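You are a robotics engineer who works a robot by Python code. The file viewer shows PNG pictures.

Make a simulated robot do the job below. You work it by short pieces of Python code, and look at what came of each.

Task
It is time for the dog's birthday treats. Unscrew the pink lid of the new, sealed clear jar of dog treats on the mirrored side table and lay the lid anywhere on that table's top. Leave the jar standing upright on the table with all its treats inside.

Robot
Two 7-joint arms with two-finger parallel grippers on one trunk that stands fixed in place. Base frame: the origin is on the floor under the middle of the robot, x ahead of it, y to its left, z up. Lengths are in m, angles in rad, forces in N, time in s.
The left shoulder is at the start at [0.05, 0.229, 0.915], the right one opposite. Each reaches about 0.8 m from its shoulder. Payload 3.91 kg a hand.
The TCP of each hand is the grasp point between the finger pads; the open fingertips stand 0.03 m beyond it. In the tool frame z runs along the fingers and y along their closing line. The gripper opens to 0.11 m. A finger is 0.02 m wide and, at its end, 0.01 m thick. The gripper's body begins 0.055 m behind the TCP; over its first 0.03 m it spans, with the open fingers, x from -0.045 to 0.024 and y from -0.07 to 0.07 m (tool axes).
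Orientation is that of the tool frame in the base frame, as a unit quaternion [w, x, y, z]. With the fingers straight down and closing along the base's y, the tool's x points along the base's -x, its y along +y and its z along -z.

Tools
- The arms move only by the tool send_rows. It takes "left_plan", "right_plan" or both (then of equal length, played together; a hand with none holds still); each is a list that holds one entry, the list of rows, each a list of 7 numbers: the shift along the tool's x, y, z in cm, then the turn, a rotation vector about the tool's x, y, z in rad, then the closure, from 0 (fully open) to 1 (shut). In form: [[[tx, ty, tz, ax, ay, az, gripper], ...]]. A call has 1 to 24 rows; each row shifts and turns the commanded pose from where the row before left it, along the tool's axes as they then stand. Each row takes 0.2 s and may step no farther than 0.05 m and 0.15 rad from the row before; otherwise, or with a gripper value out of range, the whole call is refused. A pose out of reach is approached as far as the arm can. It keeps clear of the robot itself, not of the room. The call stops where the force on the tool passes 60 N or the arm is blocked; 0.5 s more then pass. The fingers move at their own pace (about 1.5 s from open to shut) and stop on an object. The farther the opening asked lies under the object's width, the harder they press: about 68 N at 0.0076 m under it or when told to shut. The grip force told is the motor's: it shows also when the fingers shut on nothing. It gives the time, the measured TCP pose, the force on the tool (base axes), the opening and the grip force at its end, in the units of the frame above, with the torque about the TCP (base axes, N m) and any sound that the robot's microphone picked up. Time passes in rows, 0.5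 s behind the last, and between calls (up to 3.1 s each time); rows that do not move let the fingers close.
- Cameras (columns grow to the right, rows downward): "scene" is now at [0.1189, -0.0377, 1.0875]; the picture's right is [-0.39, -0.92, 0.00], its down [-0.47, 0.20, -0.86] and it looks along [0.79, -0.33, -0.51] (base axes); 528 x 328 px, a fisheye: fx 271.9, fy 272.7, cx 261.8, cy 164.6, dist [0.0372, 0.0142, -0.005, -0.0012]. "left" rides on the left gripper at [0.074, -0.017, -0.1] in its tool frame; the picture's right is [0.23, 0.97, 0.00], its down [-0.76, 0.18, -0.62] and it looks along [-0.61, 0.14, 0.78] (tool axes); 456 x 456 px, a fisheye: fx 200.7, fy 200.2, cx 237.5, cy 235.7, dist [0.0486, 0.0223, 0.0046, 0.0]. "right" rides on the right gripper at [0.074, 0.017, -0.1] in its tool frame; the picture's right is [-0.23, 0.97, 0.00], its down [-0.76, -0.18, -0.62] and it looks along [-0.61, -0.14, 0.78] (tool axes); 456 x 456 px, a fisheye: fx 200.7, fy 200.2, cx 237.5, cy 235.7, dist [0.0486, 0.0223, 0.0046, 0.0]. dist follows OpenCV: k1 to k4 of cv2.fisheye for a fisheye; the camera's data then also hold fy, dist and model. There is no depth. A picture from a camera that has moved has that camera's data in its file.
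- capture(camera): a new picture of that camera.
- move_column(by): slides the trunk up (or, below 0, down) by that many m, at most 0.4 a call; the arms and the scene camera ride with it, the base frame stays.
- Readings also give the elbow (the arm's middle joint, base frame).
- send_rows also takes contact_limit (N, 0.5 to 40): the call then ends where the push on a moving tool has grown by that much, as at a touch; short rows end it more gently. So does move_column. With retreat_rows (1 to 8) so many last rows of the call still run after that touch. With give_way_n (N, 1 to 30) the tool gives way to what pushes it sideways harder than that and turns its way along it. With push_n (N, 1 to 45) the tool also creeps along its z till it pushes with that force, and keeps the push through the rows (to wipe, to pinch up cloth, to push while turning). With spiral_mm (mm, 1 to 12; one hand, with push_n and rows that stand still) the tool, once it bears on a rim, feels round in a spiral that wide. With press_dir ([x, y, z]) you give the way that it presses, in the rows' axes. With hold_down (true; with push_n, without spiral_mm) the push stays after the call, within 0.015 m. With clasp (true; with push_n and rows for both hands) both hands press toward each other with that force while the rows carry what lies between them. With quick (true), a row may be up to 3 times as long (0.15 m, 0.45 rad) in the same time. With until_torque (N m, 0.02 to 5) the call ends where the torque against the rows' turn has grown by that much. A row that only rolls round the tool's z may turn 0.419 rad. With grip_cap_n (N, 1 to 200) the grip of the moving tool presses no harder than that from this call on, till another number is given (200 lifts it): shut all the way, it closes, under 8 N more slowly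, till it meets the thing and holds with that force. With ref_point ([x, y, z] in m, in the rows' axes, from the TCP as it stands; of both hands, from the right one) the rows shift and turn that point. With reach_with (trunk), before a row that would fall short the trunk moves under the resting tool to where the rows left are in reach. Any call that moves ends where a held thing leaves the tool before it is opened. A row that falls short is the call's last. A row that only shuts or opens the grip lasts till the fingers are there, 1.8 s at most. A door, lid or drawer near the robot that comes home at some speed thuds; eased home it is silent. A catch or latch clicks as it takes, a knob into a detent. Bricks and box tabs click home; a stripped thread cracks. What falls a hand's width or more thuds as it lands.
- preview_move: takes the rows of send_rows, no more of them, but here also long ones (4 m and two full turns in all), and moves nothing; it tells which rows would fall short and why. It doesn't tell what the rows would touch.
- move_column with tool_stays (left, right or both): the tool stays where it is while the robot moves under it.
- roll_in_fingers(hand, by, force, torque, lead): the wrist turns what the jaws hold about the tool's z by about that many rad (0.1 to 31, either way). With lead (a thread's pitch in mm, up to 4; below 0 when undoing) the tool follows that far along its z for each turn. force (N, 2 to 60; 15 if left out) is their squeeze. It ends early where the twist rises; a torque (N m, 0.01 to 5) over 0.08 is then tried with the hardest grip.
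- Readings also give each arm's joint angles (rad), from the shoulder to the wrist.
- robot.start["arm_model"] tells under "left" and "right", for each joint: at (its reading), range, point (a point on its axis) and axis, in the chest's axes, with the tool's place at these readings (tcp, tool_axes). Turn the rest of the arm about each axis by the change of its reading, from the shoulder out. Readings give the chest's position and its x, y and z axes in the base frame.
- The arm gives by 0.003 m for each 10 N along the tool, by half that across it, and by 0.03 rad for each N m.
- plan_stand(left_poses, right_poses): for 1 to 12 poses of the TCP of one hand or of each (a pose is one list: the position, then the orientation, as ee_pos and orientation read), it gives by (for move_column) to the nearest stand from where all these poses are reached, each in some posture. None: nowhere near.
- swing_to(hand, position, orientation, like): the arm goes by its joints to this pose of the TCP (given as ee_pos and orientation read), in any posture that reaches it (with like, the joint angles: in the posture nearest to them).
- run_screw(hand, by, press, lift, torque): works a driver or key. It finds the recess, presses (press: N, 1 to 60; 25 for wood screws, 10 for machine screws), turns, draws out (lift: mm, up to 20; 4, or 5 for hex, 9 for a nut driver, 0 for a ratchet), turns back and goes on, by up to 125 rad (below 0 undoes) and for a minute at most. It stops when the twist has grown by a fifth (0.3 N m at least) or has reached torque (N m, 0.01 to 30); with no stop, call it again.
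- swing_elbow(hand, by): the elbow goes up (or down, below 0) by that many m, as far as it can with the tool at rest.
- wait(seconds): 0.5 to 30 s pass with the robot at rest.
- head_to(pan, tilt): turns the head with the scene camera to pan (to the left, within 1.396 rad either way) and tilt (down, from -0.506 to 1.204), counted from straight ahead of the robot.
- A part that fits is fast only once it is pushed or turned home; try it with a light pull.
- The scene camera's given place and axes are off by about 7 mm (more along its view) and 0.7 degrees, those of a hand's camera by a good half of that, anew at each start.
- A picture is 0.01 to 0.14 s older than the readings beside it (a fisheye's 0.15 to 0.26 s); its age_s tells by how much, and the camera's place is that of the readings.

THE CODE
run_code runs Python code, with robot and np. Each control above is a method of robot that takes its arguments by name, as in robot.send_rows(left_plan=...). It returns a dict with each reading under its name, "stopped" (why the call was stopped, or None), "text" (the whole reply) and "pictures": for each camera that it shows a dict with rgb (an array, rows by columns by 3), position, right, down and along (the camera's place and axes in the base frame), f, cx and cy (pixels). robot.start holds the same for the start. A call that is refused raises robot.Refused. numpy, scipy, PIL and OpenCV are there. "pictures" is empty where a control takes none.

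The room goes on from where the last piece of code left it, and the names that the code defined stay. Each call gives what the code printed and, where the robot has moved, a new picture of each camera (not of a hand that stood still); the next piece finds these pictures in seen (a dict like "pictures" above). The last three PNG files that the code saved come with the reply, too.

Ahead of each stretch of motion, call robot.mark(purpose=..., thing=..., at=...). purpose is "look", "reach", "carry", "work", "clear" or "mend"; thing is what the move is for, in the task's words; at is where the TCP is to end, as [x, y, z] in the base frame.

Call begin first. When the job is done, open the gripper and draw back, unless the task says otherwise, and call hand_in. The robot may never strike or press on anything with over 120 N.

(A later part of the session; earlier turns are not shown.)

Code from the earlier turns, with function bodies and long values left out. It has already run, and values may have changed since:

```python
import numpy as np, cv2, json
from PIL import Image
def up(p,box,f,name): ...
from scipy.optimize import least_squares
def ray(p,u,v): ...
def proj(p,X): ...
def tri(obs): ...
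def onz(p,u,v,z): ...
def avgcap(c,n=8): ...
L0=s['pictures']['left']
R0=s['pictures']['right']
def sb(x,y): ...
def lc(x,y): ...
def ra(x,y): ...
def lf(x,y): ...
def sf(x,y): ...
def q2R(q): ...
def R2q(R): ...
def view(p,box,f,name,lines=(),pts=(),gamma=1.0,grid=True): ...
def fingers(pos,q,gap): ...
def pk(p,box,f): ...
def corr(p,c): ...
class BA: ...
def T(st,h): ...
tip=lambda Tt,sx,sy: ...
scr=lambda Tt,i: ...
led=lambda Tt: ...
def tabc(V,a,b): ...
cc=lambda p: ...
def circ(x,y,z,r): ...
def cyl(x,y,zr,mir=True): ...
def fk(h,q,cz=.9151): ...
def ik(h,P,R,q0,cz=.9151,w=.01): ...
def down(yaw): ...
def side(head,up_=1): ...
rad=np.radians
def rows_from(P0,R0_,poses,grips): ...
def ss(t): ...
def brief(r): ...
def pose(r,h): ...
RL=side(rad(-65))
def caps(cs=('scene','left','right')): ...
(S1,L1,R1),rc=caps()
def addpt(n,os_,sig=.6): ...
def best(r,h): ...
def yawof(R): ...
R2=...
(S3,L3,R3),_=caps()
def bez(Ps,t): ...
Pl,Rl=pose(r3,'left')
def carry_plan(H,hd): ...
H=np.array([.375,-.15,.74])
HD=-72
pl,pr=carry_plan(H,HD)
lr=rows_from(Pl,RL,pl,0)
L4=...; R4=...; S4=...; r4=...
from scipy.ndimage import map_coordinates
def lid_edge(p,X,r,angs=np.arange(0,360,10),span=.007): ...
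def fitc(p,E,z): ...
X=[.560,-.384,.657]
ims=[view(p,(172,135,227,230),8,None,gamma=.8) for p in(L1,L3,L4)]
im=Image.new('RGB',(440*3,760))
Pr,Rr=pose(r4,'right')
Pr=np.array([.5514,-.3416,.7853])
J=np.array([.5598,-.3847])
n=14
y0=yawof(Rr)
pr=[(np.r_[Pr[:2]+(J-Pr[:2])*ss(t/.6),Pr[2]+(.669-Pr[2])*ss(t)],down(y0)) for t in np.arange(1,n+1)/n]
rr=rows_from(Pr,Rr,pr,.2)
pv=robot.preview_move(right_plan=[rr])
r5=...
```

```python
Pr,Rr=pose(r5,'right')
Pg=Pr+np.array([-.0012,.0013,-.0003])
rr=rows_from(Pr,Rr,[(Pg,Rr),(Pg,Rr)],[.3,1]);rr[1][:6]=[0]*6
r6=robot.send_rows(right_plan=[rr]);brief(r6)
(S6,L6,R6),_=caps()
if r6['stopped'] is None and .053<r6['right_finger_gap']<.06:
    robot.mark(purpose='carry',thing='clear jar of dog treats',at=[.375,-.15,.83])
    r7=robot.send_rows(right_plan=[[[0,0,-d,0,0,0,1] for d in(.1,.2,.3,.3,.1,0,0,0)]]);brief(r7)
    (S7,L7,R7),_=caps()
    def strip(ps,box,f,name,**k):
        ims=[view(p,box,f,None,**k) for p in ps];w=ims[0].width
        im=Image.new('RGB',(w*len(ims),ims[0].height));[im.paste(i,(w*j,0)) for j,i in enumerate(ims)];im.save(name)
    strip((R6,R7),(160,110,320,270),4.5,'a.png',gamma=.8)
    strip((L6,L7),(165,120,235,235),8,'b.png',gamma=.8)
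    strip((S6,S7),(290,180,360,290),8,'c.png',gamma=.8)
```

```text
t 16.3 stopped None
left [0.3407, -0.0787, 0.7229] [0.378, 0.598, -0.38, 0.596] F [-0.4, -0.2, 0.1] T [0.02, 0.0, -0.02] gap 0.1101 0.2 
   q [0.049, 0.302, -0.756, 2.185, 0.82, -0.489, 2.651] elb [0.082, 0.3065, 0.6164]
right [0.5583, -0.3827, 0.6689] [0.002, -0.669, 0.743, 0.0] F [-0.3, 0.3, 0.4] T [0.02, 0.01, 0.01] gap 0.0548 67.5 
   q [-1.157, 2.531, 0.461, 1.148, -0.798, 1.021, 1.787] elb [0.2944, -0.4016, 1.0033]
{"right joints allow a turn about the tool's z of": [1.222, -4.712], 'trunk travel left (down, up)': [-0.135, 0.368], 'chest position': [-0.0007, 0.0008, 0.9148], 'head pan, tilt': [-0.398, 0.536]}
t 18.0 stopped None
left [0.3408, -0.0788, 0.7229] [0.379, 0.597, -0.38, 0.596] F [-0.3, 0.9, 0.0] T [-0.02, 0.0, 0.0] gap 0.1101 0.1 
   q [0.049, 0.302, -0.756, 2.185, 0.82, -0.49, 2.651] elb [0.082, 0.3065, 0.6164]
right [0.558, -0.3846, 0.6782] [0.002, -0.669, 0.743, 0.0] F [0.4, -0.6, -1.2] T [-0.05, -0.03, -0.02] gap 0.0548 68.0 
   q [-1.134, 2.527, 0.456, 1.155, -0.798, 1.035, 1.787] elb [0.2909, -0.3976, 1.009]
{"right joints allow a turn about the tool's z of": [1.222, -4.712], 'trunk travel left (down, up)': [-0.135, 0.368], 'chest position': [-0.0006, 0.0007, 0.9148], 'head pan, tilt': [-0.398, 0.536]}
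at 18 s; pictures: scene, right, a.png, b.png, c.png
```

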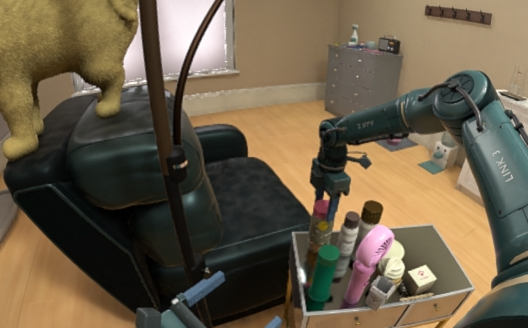

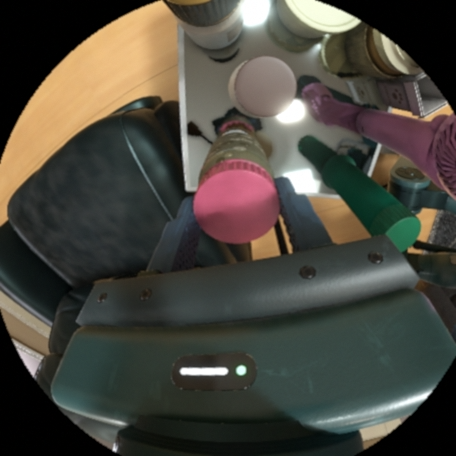

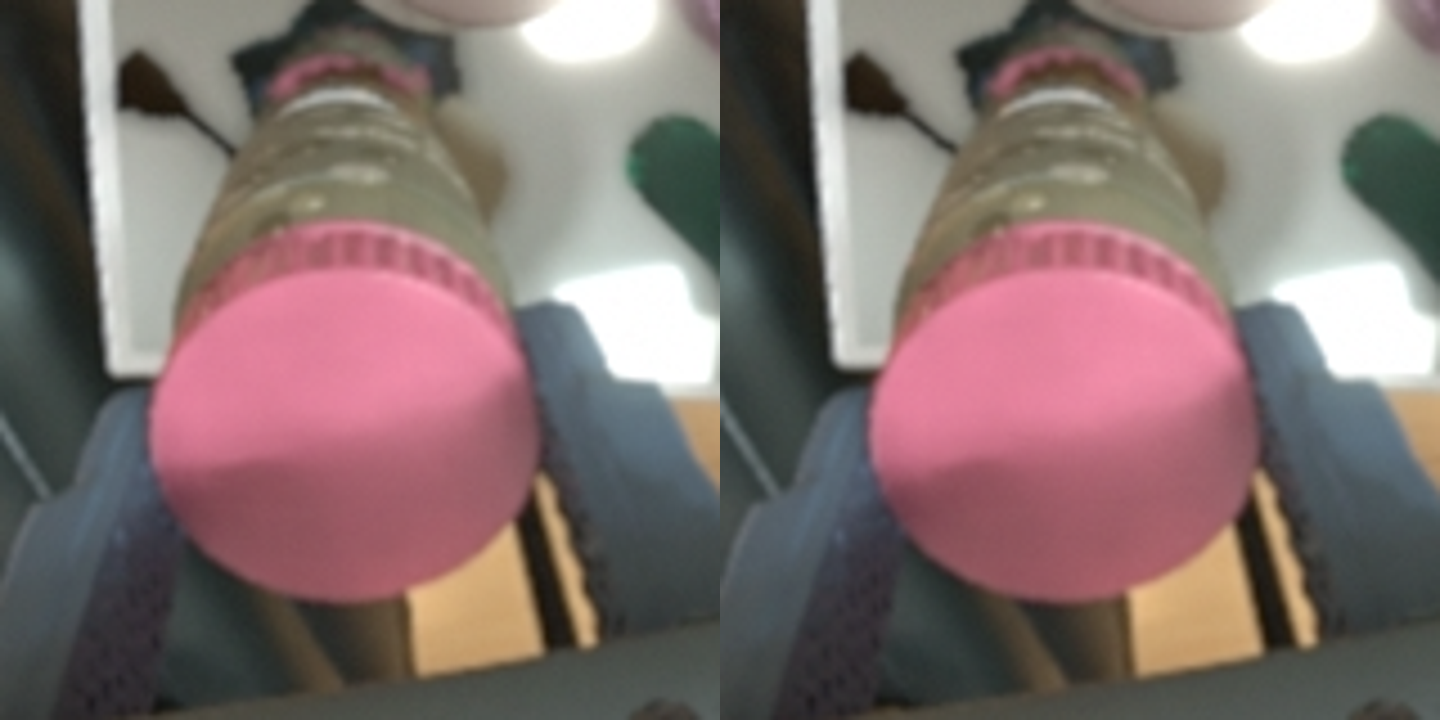

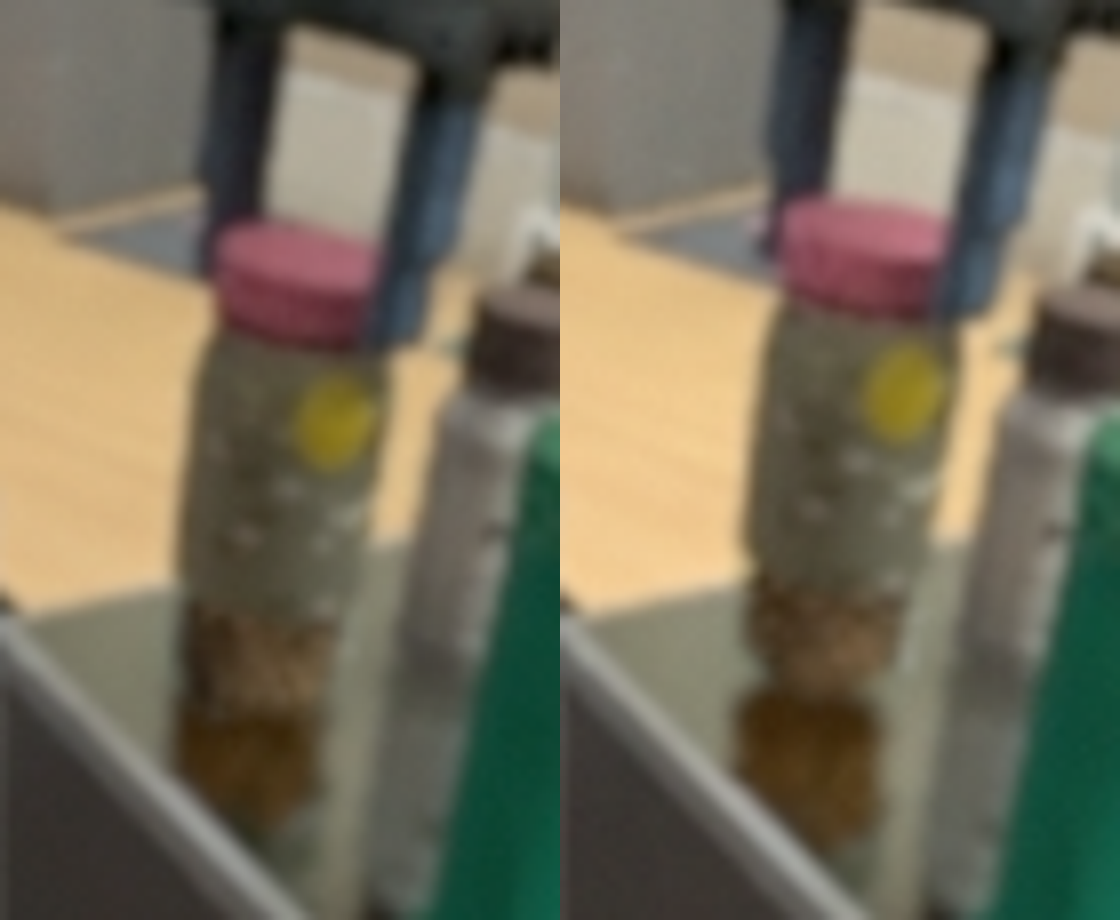

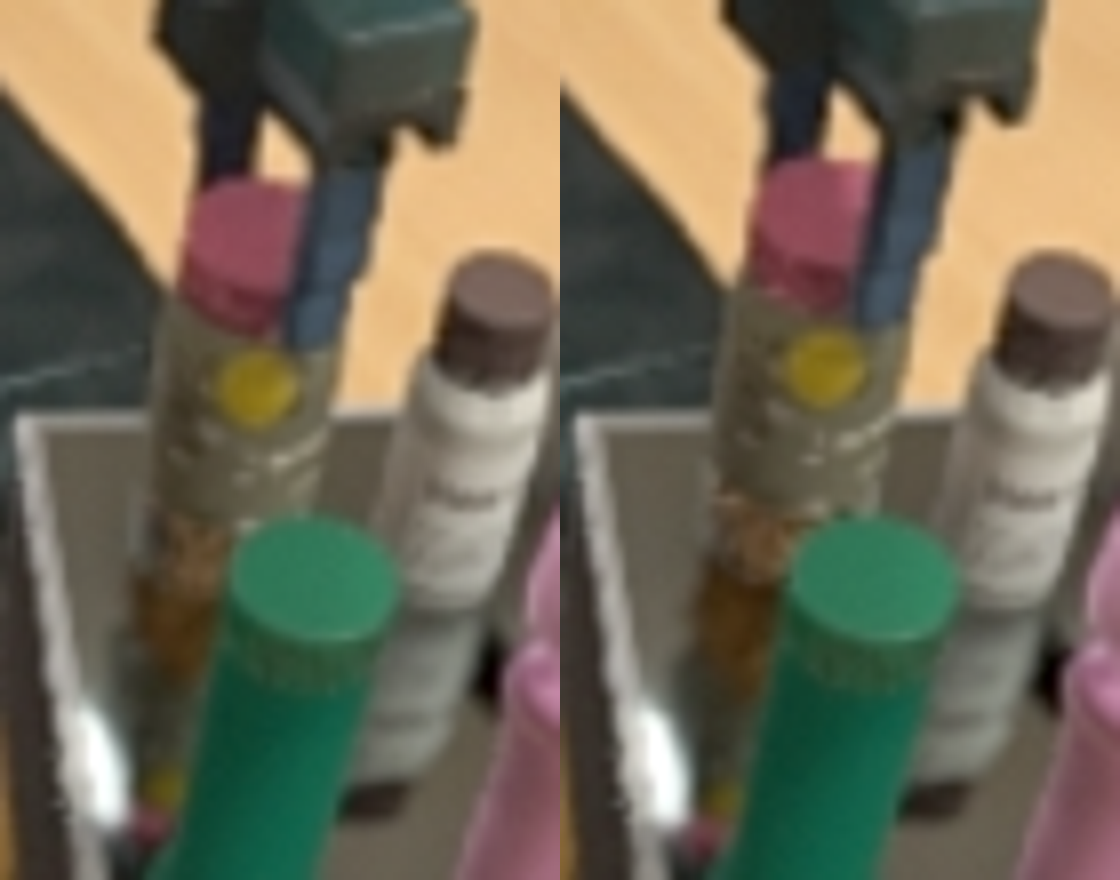

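```python
Pr,Rr=pose(r7,'right');Pr=(Pr+best(r7,'right')[1])/2;Pl,Rl=pose(r7,'left');y0=yawof(Rr);PICKZ=.669
pr=[];pl=[];HZ=.83
for i in range(24):
    t=(i+1)/24
    xy=bez([Pr[:2],[.57,-.26],H[:2]+[.035,-.065],H[:2]],ss((t-.1)/.84));z=Pr[2]+(HZ-Pr[2])*ss(t/.55)
    pr.append((np.r_[xy,z],down(y0-rad(4)*ss(t))))
    u=ss((t-.5)/.5);pl.append((Pl+(H-Pl)*u,side(rad(-65+(HD+65)*u))))
print(min(np.hypot(*(p[:2]-[.427,-.310]))-.056 for p,_ in pr))
rr=rows_from(Pr,down(y0),pr,1);lr=rows_from(Pl,RL,pl,0)
pv=robot.preview_move(left_plan=[lr],right_plan=[rr]);print(pv['text'])
if 'every row is in reach' in pv['text']:
    robot.mark(purpose='carry',thing='clear jar of dog treats',at=[.375,-.15,.83])
    r8=robot.send_rows(left_plan=[lr],right_plan=[rr]);brief(r8);print(best(r8,'right'),best(r8,'left'))
    (S8,L8,R8),_=caps()
    x,y,z=r8['right_ee_pos'];z-=.012
    Ls=cyl(x,y,[(z,.0285),(z-.018,.0285),(z-.078,.033),(z-.147,.028)],False)
    view(cc(R8),(100,60,380,280),4,'a.png',Ls,gamma=.8)
    view(cc(L8),(60,0,400,320),3.5,'b.png',Ls,gamma=.8)
    view(cc(S8),(170,130,350,328),6,'c.png',Ls,gamma=.8)
```

```text
0.03089352974744914
every row is in reach
t 23.1 stopped None
left [0.3755, -0.1504, 0.7373] [0.414, 0.574, -0.416, 0.572] F [0.3, 0.1, -0.3] T [0.01, -0.02, -0.02] gap 0.1101 0.0 
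   q [0.316, 0.148, -0.867, 1.948, 0.913, -0.515, 2.66] elb [0.1593, 0.2594, 0.6228]
right [0.3757, -0.1487, 0.8292] [-0.002, -0.646, 0.764, 0.0] F [0.4, -0.4, -1.4] T [0.01, -0.01, 0.02] gap 0.0548 68.1 
   q [-0.712, 2.52, 0.923, 2.042, -0.977, 1.25, 2.833] elb [0.23, -0.395, 1.1078]
{"left joints allow a turn about the tool's z of": [6.283, 0.0], "right joints allow a turn about the tool's z of": [0.175, -5.934], 'trunk travel left (down, up)': [-0.135, 0.368], 'chest position': [-0.0002, 0.0001, 0.9144], 'head pan, tilt': [-0.398, 0.536]}
(array([ 0.3757, -0.1487,  0.8292]), array([ 0.37656309, -0.14868139,  0.82968619])) (array([ 0.3755, -0.1504,  0.7373]), array([ 0.37593437, -0.15008786,  0.73774062]))
at 23 s; pictures: scene, right, left, a.png, b.png, c.png
```

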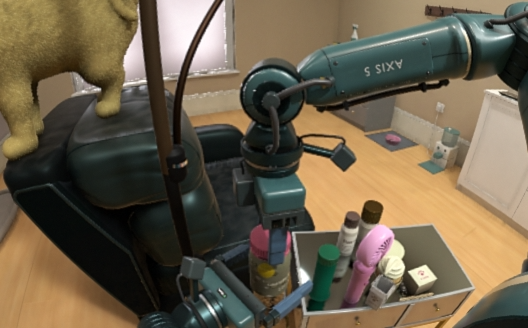

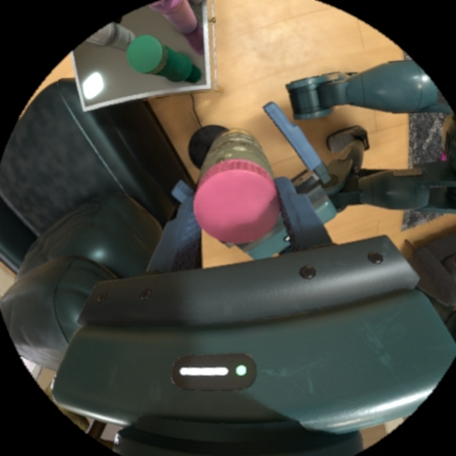

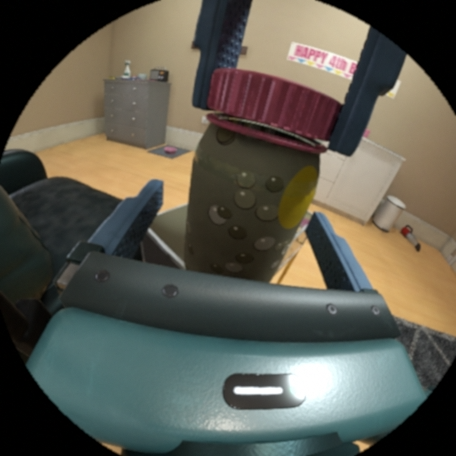

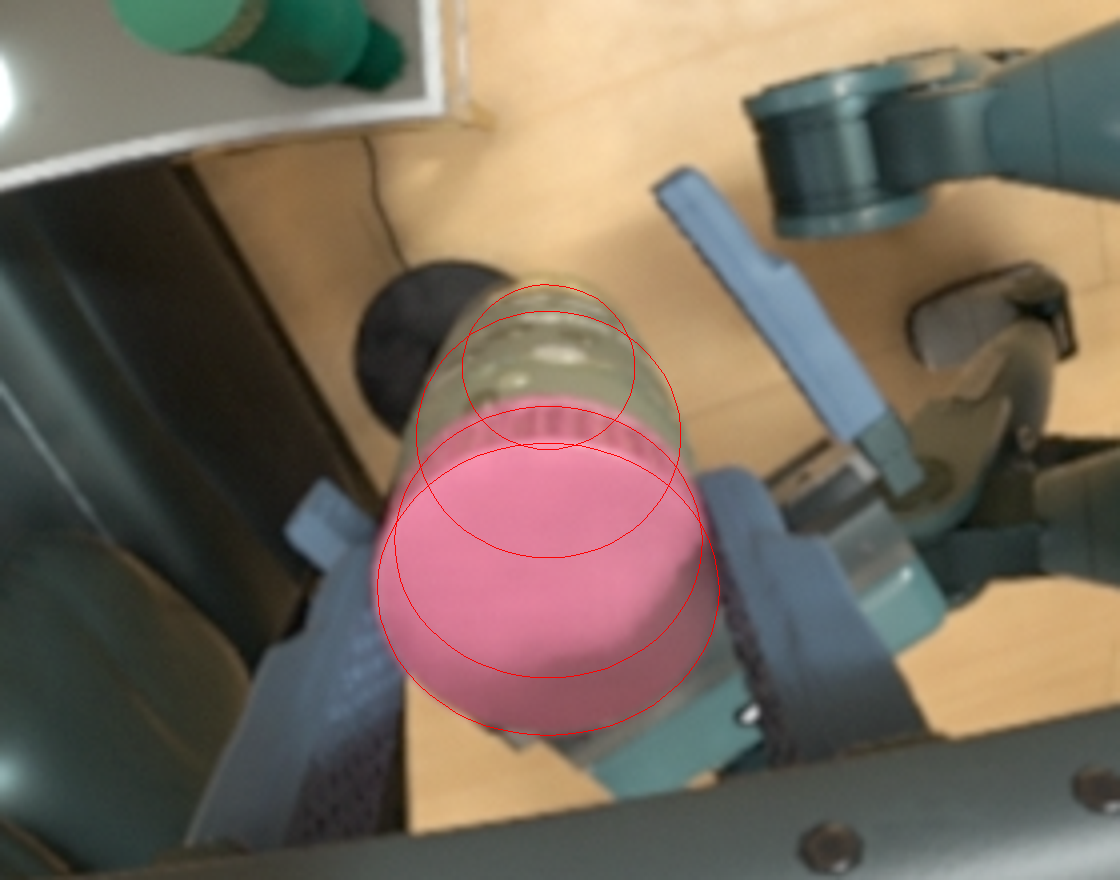

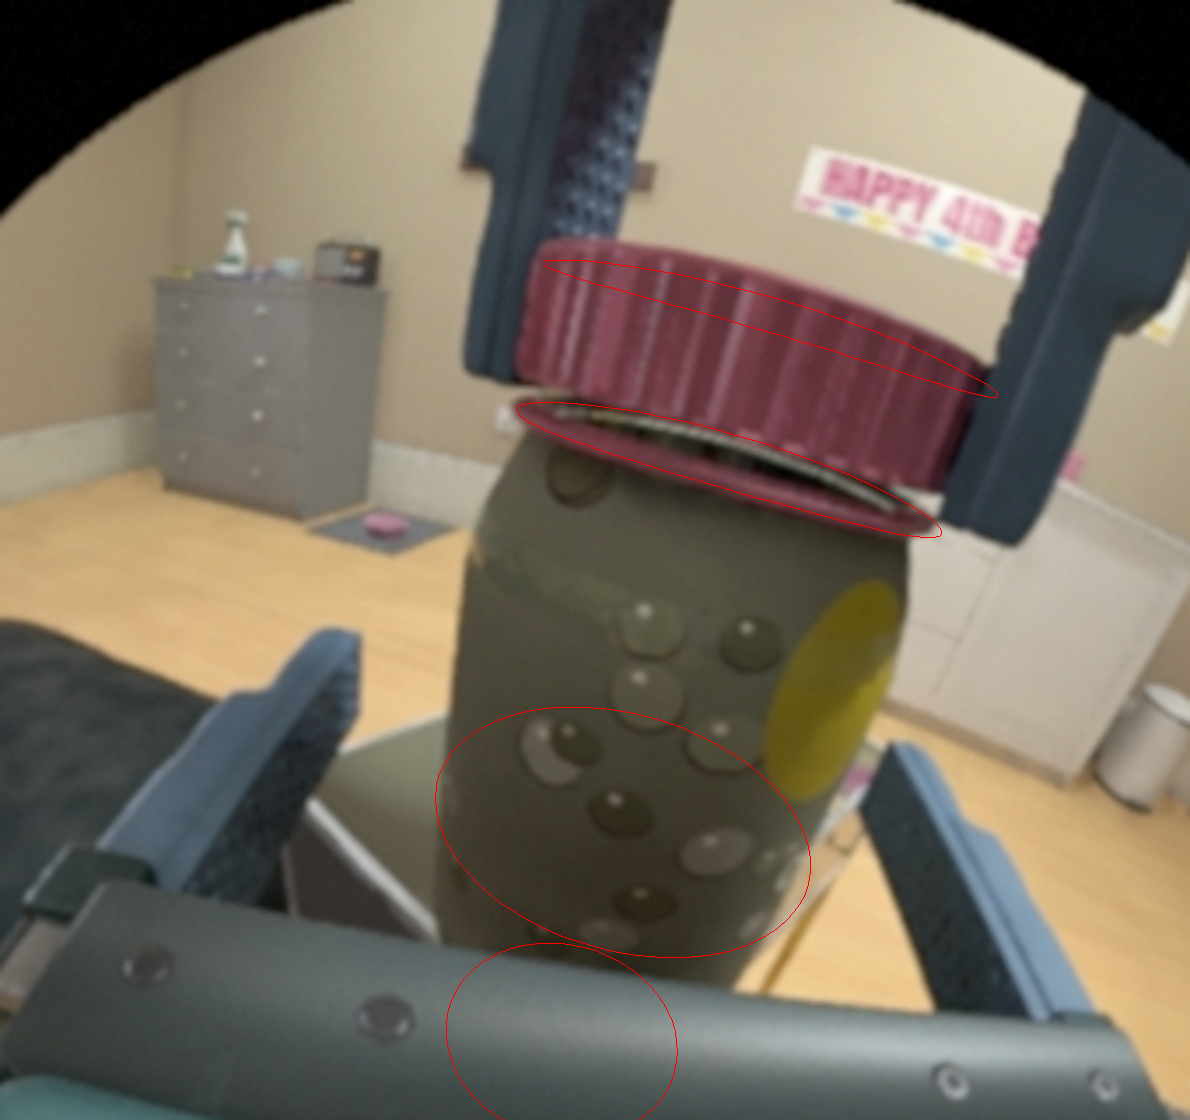

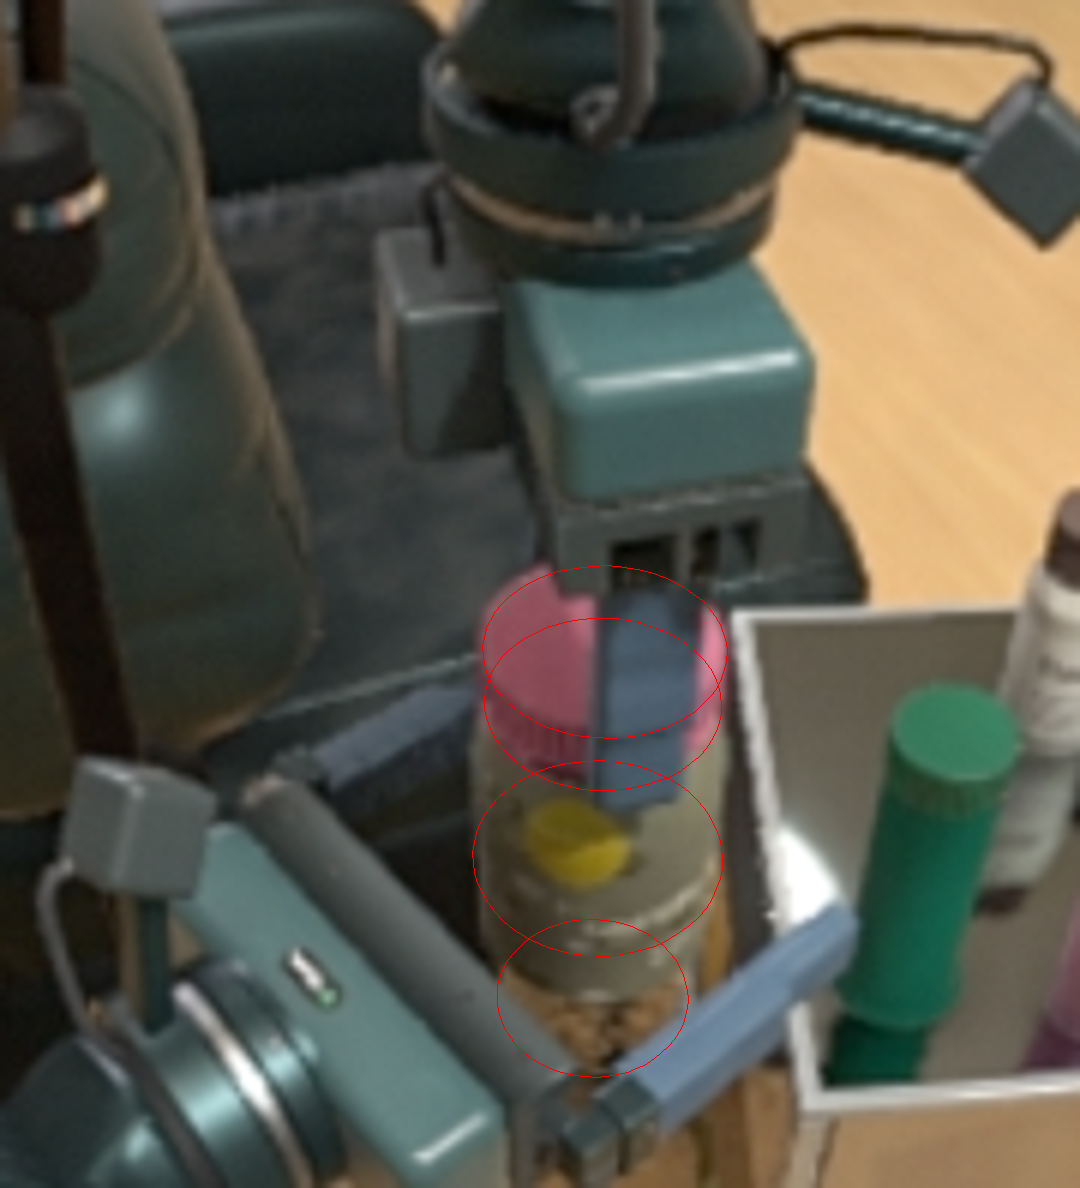

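```python
robot.mark(purpose='reach',thing='clear jar of dog treats',at=[.376,-.15,.738])
r9=robot.send_rows(left_plan=[[[0,0,0,0,0,0,1]]]);brief(r9)
(S9,L9,R9),_=caps()
if r9['stopped'] is None and .055<r9['left_finger_gap']<.07 and r9['left_grasp_force']>55 and np.linalg.norm(r9['right_wrist_force'])<15:
    robot.mark(purpose='work',thing='pink lid',at=[.376,-.149,.833])
    r10=robot.send_rows(right_plan=[[[0,0,-a*.05,0,0,-a,1] for a in(.04,.07,.09,.1,.1,.1,.1)]]);brief(r10)
    (S10,L10,R10),_=caps()
    strip((L9,L10),(150,30,390,300),3,'a.png',gamma=.7)
    strip((R9,R10),(150,90,350,280),3.5,'b.png',gamma=.8)
```

```text
t 24.8 stopped None
left [0.3773, -0.1508, 0.7377] [0.414, 0.573, -0.418, 0.57] F [2.4, -1.3, 0.2] T [0.05, 0.01, -0.01] gap 0.061 67.4 
   q [0.325, 0.152, -0.871, 1.944, 0.925, -0.518, 2.655] elb [0.1621, 0.265, 0.6243]
right [0.3753, -0.1492, 0.8294] [-0.001, -0.642, 0.767, 0.002] F [-2.7, 0.9, -0.7] T [0.03, 0.23, 0.0] gap 0.0548 67.7 
   q [-0.709, 2.519, 0.92, 2.044, -0.976, 1.248, 2.838] elb [0.2266, -0.3969, 1.1044]
{"left joints allow a turn about the tool's z of": [6.283, 0.0], 'trunk travel left (down, up)': [-0.135, 0.368], 'chest position': [-0.0002, 0.0001, 0.9144], 'head pan, tilt': [-0.398, 0.536]}
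t 26.6 stopped None
left [0.3749, -0.1502, 0.738] [0.413, 0.573, -0.419, 0.571] F [-0.7, 0.2, 0.0] T [0.13, -0.09, 0.06] gap 0.061 67.8 
   q [0.325, 0.152, -0.871, 1.946, 0.92, -0.518, 2.655] elb [0.1621, 0.265, 0.6243]
right [0.375, -0.1495, 0.8303] [0.0, 0.841, -0.542, 0.0] F [0.5, 0.7, -0.6] T [-0.06, 0.11, -0.04] gap 0.0548 67.3 
   q [-0.775, 2.477, 1.005, 2.051, -1.03, 1.306, 2.279] elb [0.2348, -0.4065, 1.0892]
{"right joints allow a turn about the tool's z of": [0.698, -5.411], 'the left forearm leant on something, up to 23 N': '', 'trunk travel left (down, up)': [-0.135, 0.368], 'chest position': [-0.0003, 0.0, 0.9148], 'head pan, tilt': [-0.398, 0.536]}
at 27 s; pictures: scene, right, left, a.png, b.png
```

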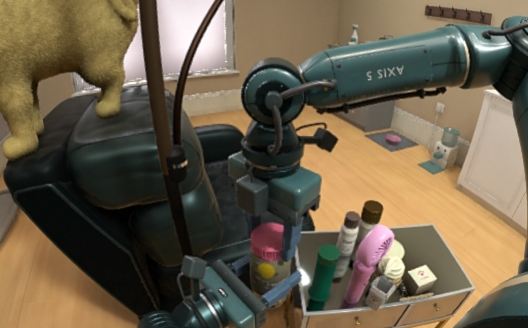

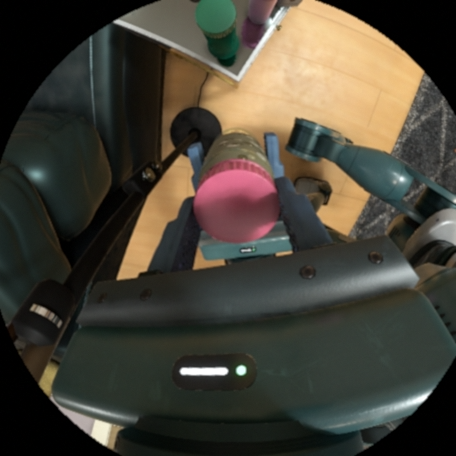

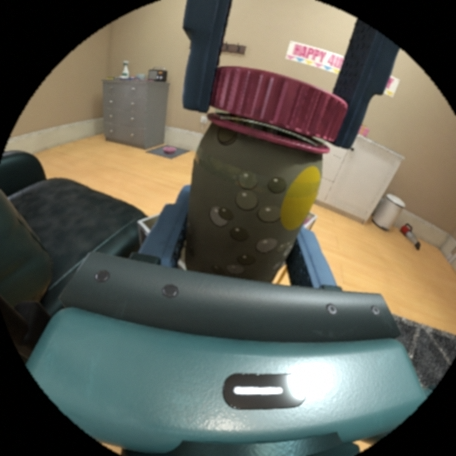

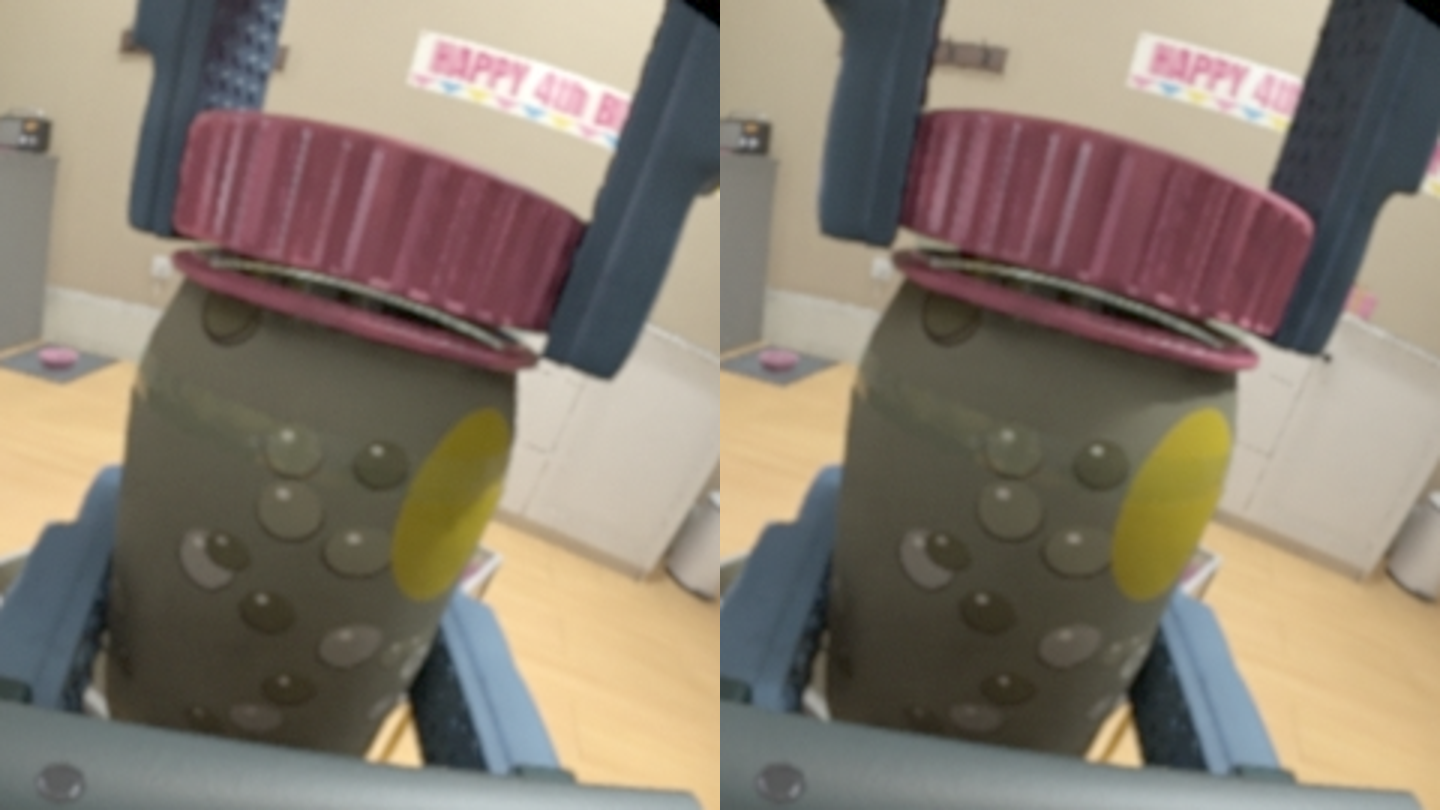

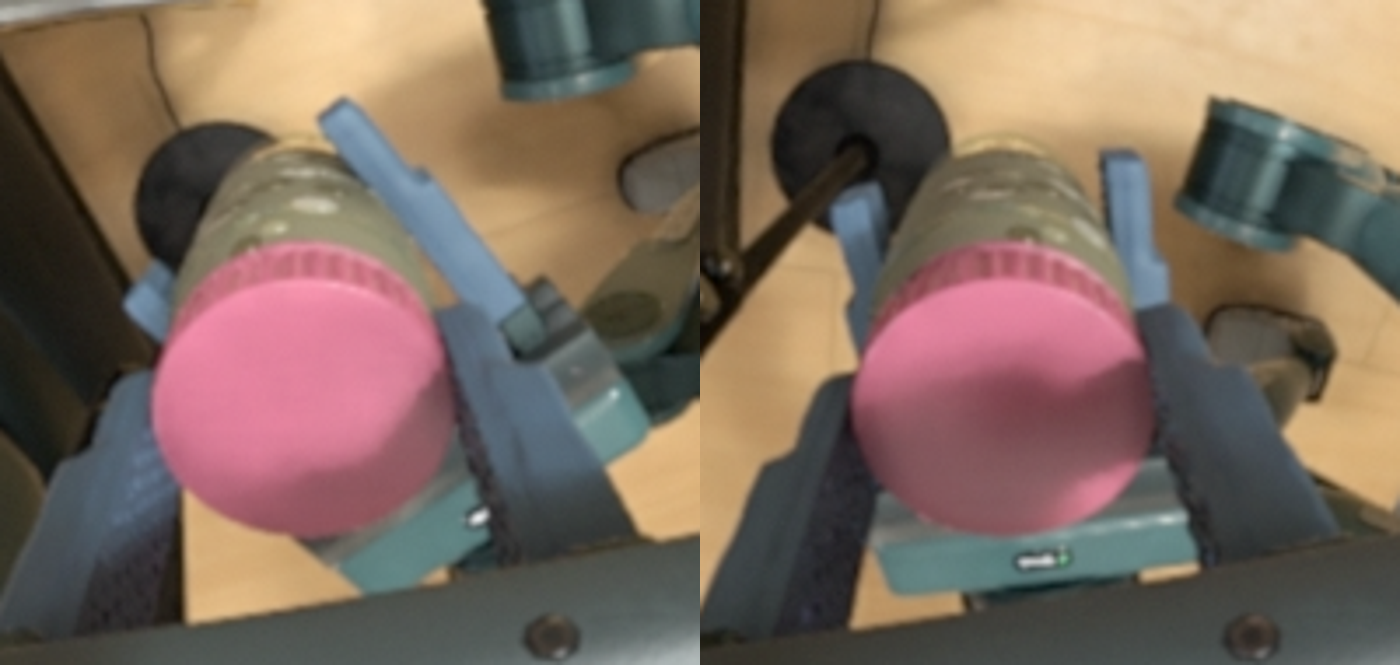

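```python
print(r10['text'])
P,R,Js=fk('left',r10['left_joint angles']);print(np.round(Js,3))
arm=[np.linspace(Js[i],Js[j],12) for i,j in[(1,3),(3,5)]]
view(cc(R10),(0,0,456,456),2.8,'a.png',arm,gamma=.7)
view(cc(R4),(300,60,456,340),5,'b.png',[np.linspace(a,b,12) for a,b in[(fk('left',r4['left_joint angles'])[2][3],fk('left',r4['left_joint angles'])[2][5])]],gamma=.7)
view(cc(R8),(270,20,456,320),4.5,'c.png',arm,gamma=.7)
print('knees',tri([(cc(L0),230,38),(cc(R0),305,85),(cc(R8),310,97)]),tri([(cc(L0),343,72),(cc(R0),410,76)]))
```

```text
time: 26.6
left_ee_pos: [0.3749, -0.1502, 0.738]
left_orientation: [0.413, 0.573, -0.419, 0.571]
left_wrist_force: [-0.7, 0.2, 0.0]
left_ft_torque: [0.13, -0.09, 0.06]
left_finger_gap: 0.061
left_grasp_force: 67.8
left_joint angles: [0.325, 0.152, -0.871, 1.946, 0.92, -0.518, 2.655]
left_elbow: [0.1621, 0.265, 0.6243]
right_ee_pos: [0.375, -0.1495, 0.8303]
right_orientation: [0.0, 0.841, -0.542, 0.0]
right_wrist_force: [0.5, 0.7, -0.6]
right_ft_torque: [-0.06, 0.11, -0.04]
right_finger_gap: 0.0548
right_grasp_force: 67.3
right_joint angles: [-0.775, 2.477, 1.005, 2.051, -1.03, 1.306, 2.279]
right_elbow: [0.2348, -0.4065, 1.0892]
right joints allow a turn about the tool's z of: [0.698, -5.411]
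the left forearm leant on something, up to 23 N
trunk travel left (down, up): [-0.135, 0.368]
chest position: [-0.0003, 0.0, 0.9148]
chest axes: [[1.0, 0.0, -0.0001], [0.0, 1.0, 0.0001], [0.0001, -0.0001, 1.0]]
head pan, tilt: [-0.398, 0.536]
[[ 0.05   0.165  0.915]
 [ 0.05   0.229  0.915]
 [ 0.079  0.243  0.828]
 [ 0.161  0.261  0.627]
 [ 0.218  0.185  0.651]
 [ 0.317  0.03   0.74 ]
 [ 0.334 -0.022  0.739]]
knees (array([ 0.19170495, -0.15131029,  0.40718233]), [array([-1.2, -3.3]), array([ 0.6, -1. ]), array([-3.4,  2. ])]) (array([0.18305263, 0.15941622, 0.38170567]), [array([ 0.6, -0.4]), array([-0.5,  0.6])])
at 27 s; pictures: a.png, b.png, c.png
```

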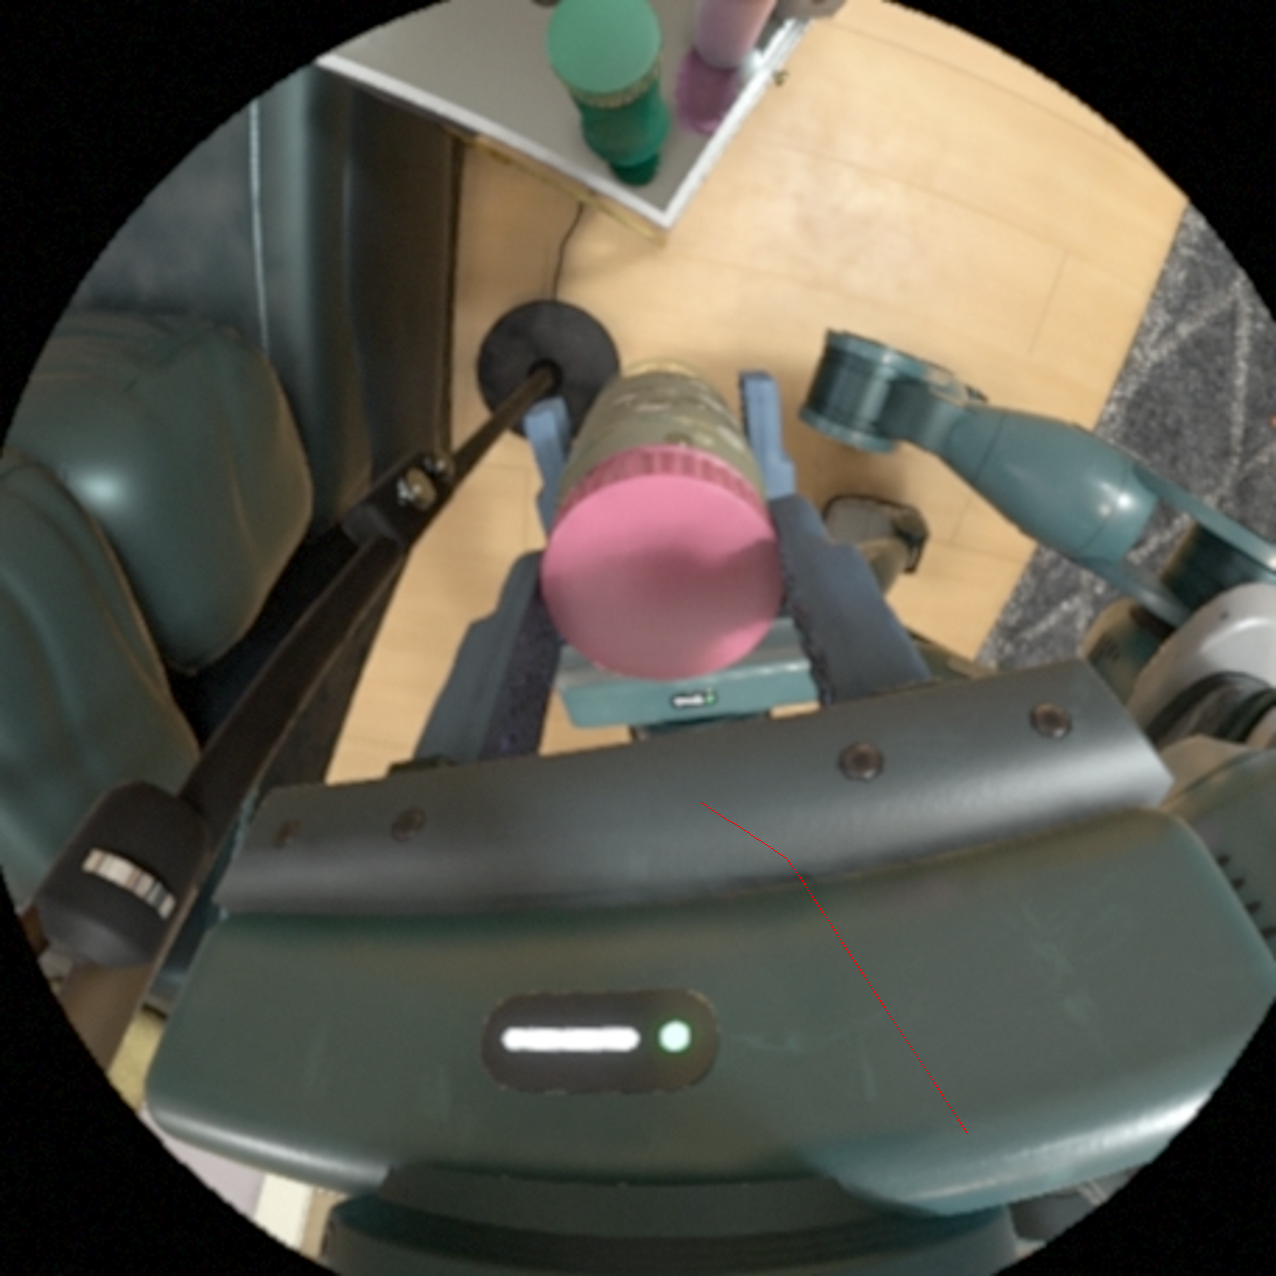

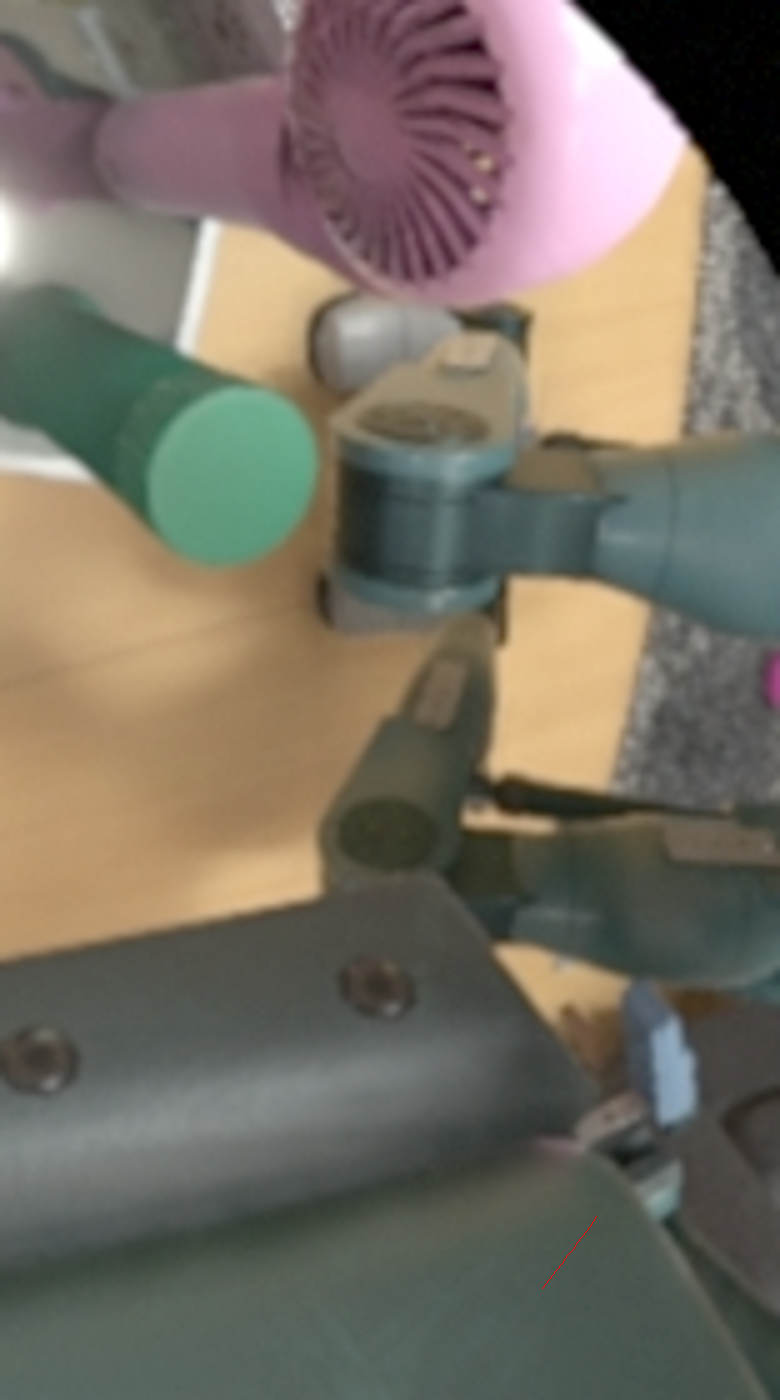

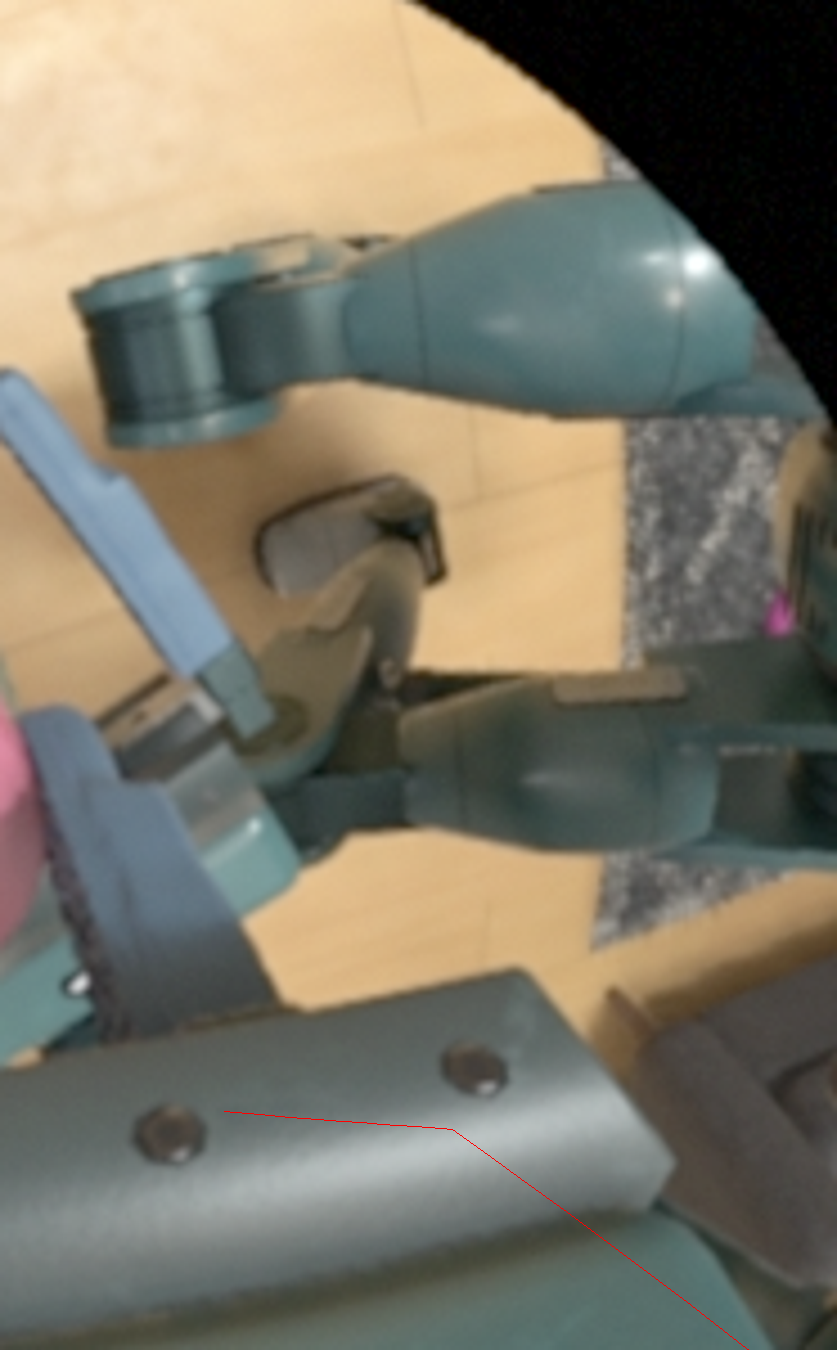

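```python
print(onz(cc(R8),414,253,0))
r11=robot.wait(seconds=.5);brief(r11)
```

```text
[-0.65324072  1.2216672   0.        ]
t 27.1 stopped None
left [0.3748, -0.1503, 0.7382] [0.413, 0.573, -0.42, 0.571] F [0.3, 0.0, -0.3] T [0.14, -0.13, -0.01] gap 0.061 67.6 
   q [0.325, 0.152, -0.871, 1.946, 0.922, -0.518, 2.653] elb [0.1621, 0.265, 0.6243]
right [0.375, -0.1495, 0.8305] [0.0, 0.84, -0.543, 0.0] F [0.0, -0.1, -0.9] T [-0.16, 0.12, 0.03] gap 0.0548 67.4 
   q [-0.775, 2.477, 1.005, 2.051, -1.028, 1.306, 2.279] elb [0.2348, -0.4065, 1.0892]
{'trunk travel left (down, up)': [-0.135, 0.368], 'chest position': [-0.0002, 0.0001, 0.9148], 'head pan, tilt': [-0.398, 0.536]}
at 27 s; pictures: scene
```

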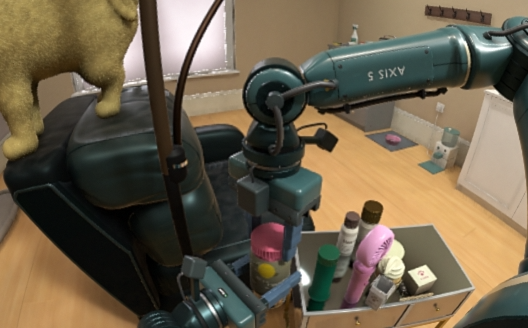

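```python
X,e=tri([(cc(R10),130/2.8,885/2.8),(cc(S10),180,165)]);print('lamp joint',X,e,np.hypot(*(X[:2]-[.375,-.15])))
A_=[.1,.2]+[.3]*15+[.2,.1]
rr=[[0,0,-a*.065,0,0,-a,1] for a in A_]
pv=robot.preview_move(right_plan=[rr]);print(pv['text'])
if 'every row is in reach' in pv['text'] and np.hypot(*(X[:2]-[.375,-.15]))>.14:
    robot.mark(purpose='work',thing='pink lid',at=[.375,-.1495,.834])
    r12=robot.send_rows(right_plan=[rr],until_torque=.8);brief(r12)
    (S12,L12,R12),_=caps()
    strip((L10,L12),(150,30,390,300),3,'a.png',gamma=.7)
    strip((R10,R12),(150,90,350,280),3.5,'b.png',gamma=.8)
```

```text
lamp joint [ 0.52624633 -0.0535635   0.87666546] [array([ 1.5, -1. ]), array([-0.1, -1. ])] 0.179375172236607
every row is in reach
t 31.4 stopped None
left [0.375, -0.1502, 0.7382] [0.415, 0.573, -0.418, 0.571] F [0.2, -1.2, -0.3] T [-0.01, 0.01, -0.01] gap 0.061 68.1 
   q [0.323, 0.15, -0.869, 1.948, 0.923, -0.518, 2.656] elb [0.1618, 0.2597, 0.6253]
right [0.3758, -0.1486, 0.8343] [0.002, -0.395, 0.919, -0.001] F [0.1, -0.4, 0.7] T [0.0, -0.02, -0.03] gap 0.0548 67.4 
   q [-0.949, 2.41, 1.227, 2.046, -1.129, 1.456, -2.747] elb [0.252, -0.4217, 1.0509]
{"right joints allow a turn about the tool's z of": [5.934, -0.175], 'trunk travel left (down, up)': [-0.135, 0.368], 'chest position': [-0.0002, 0.0001, 0.9139], 'head pan, tilt': [-0.398, 0.536]}
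at 31 s; pictures: scene, right, left, a.png, b.png
```

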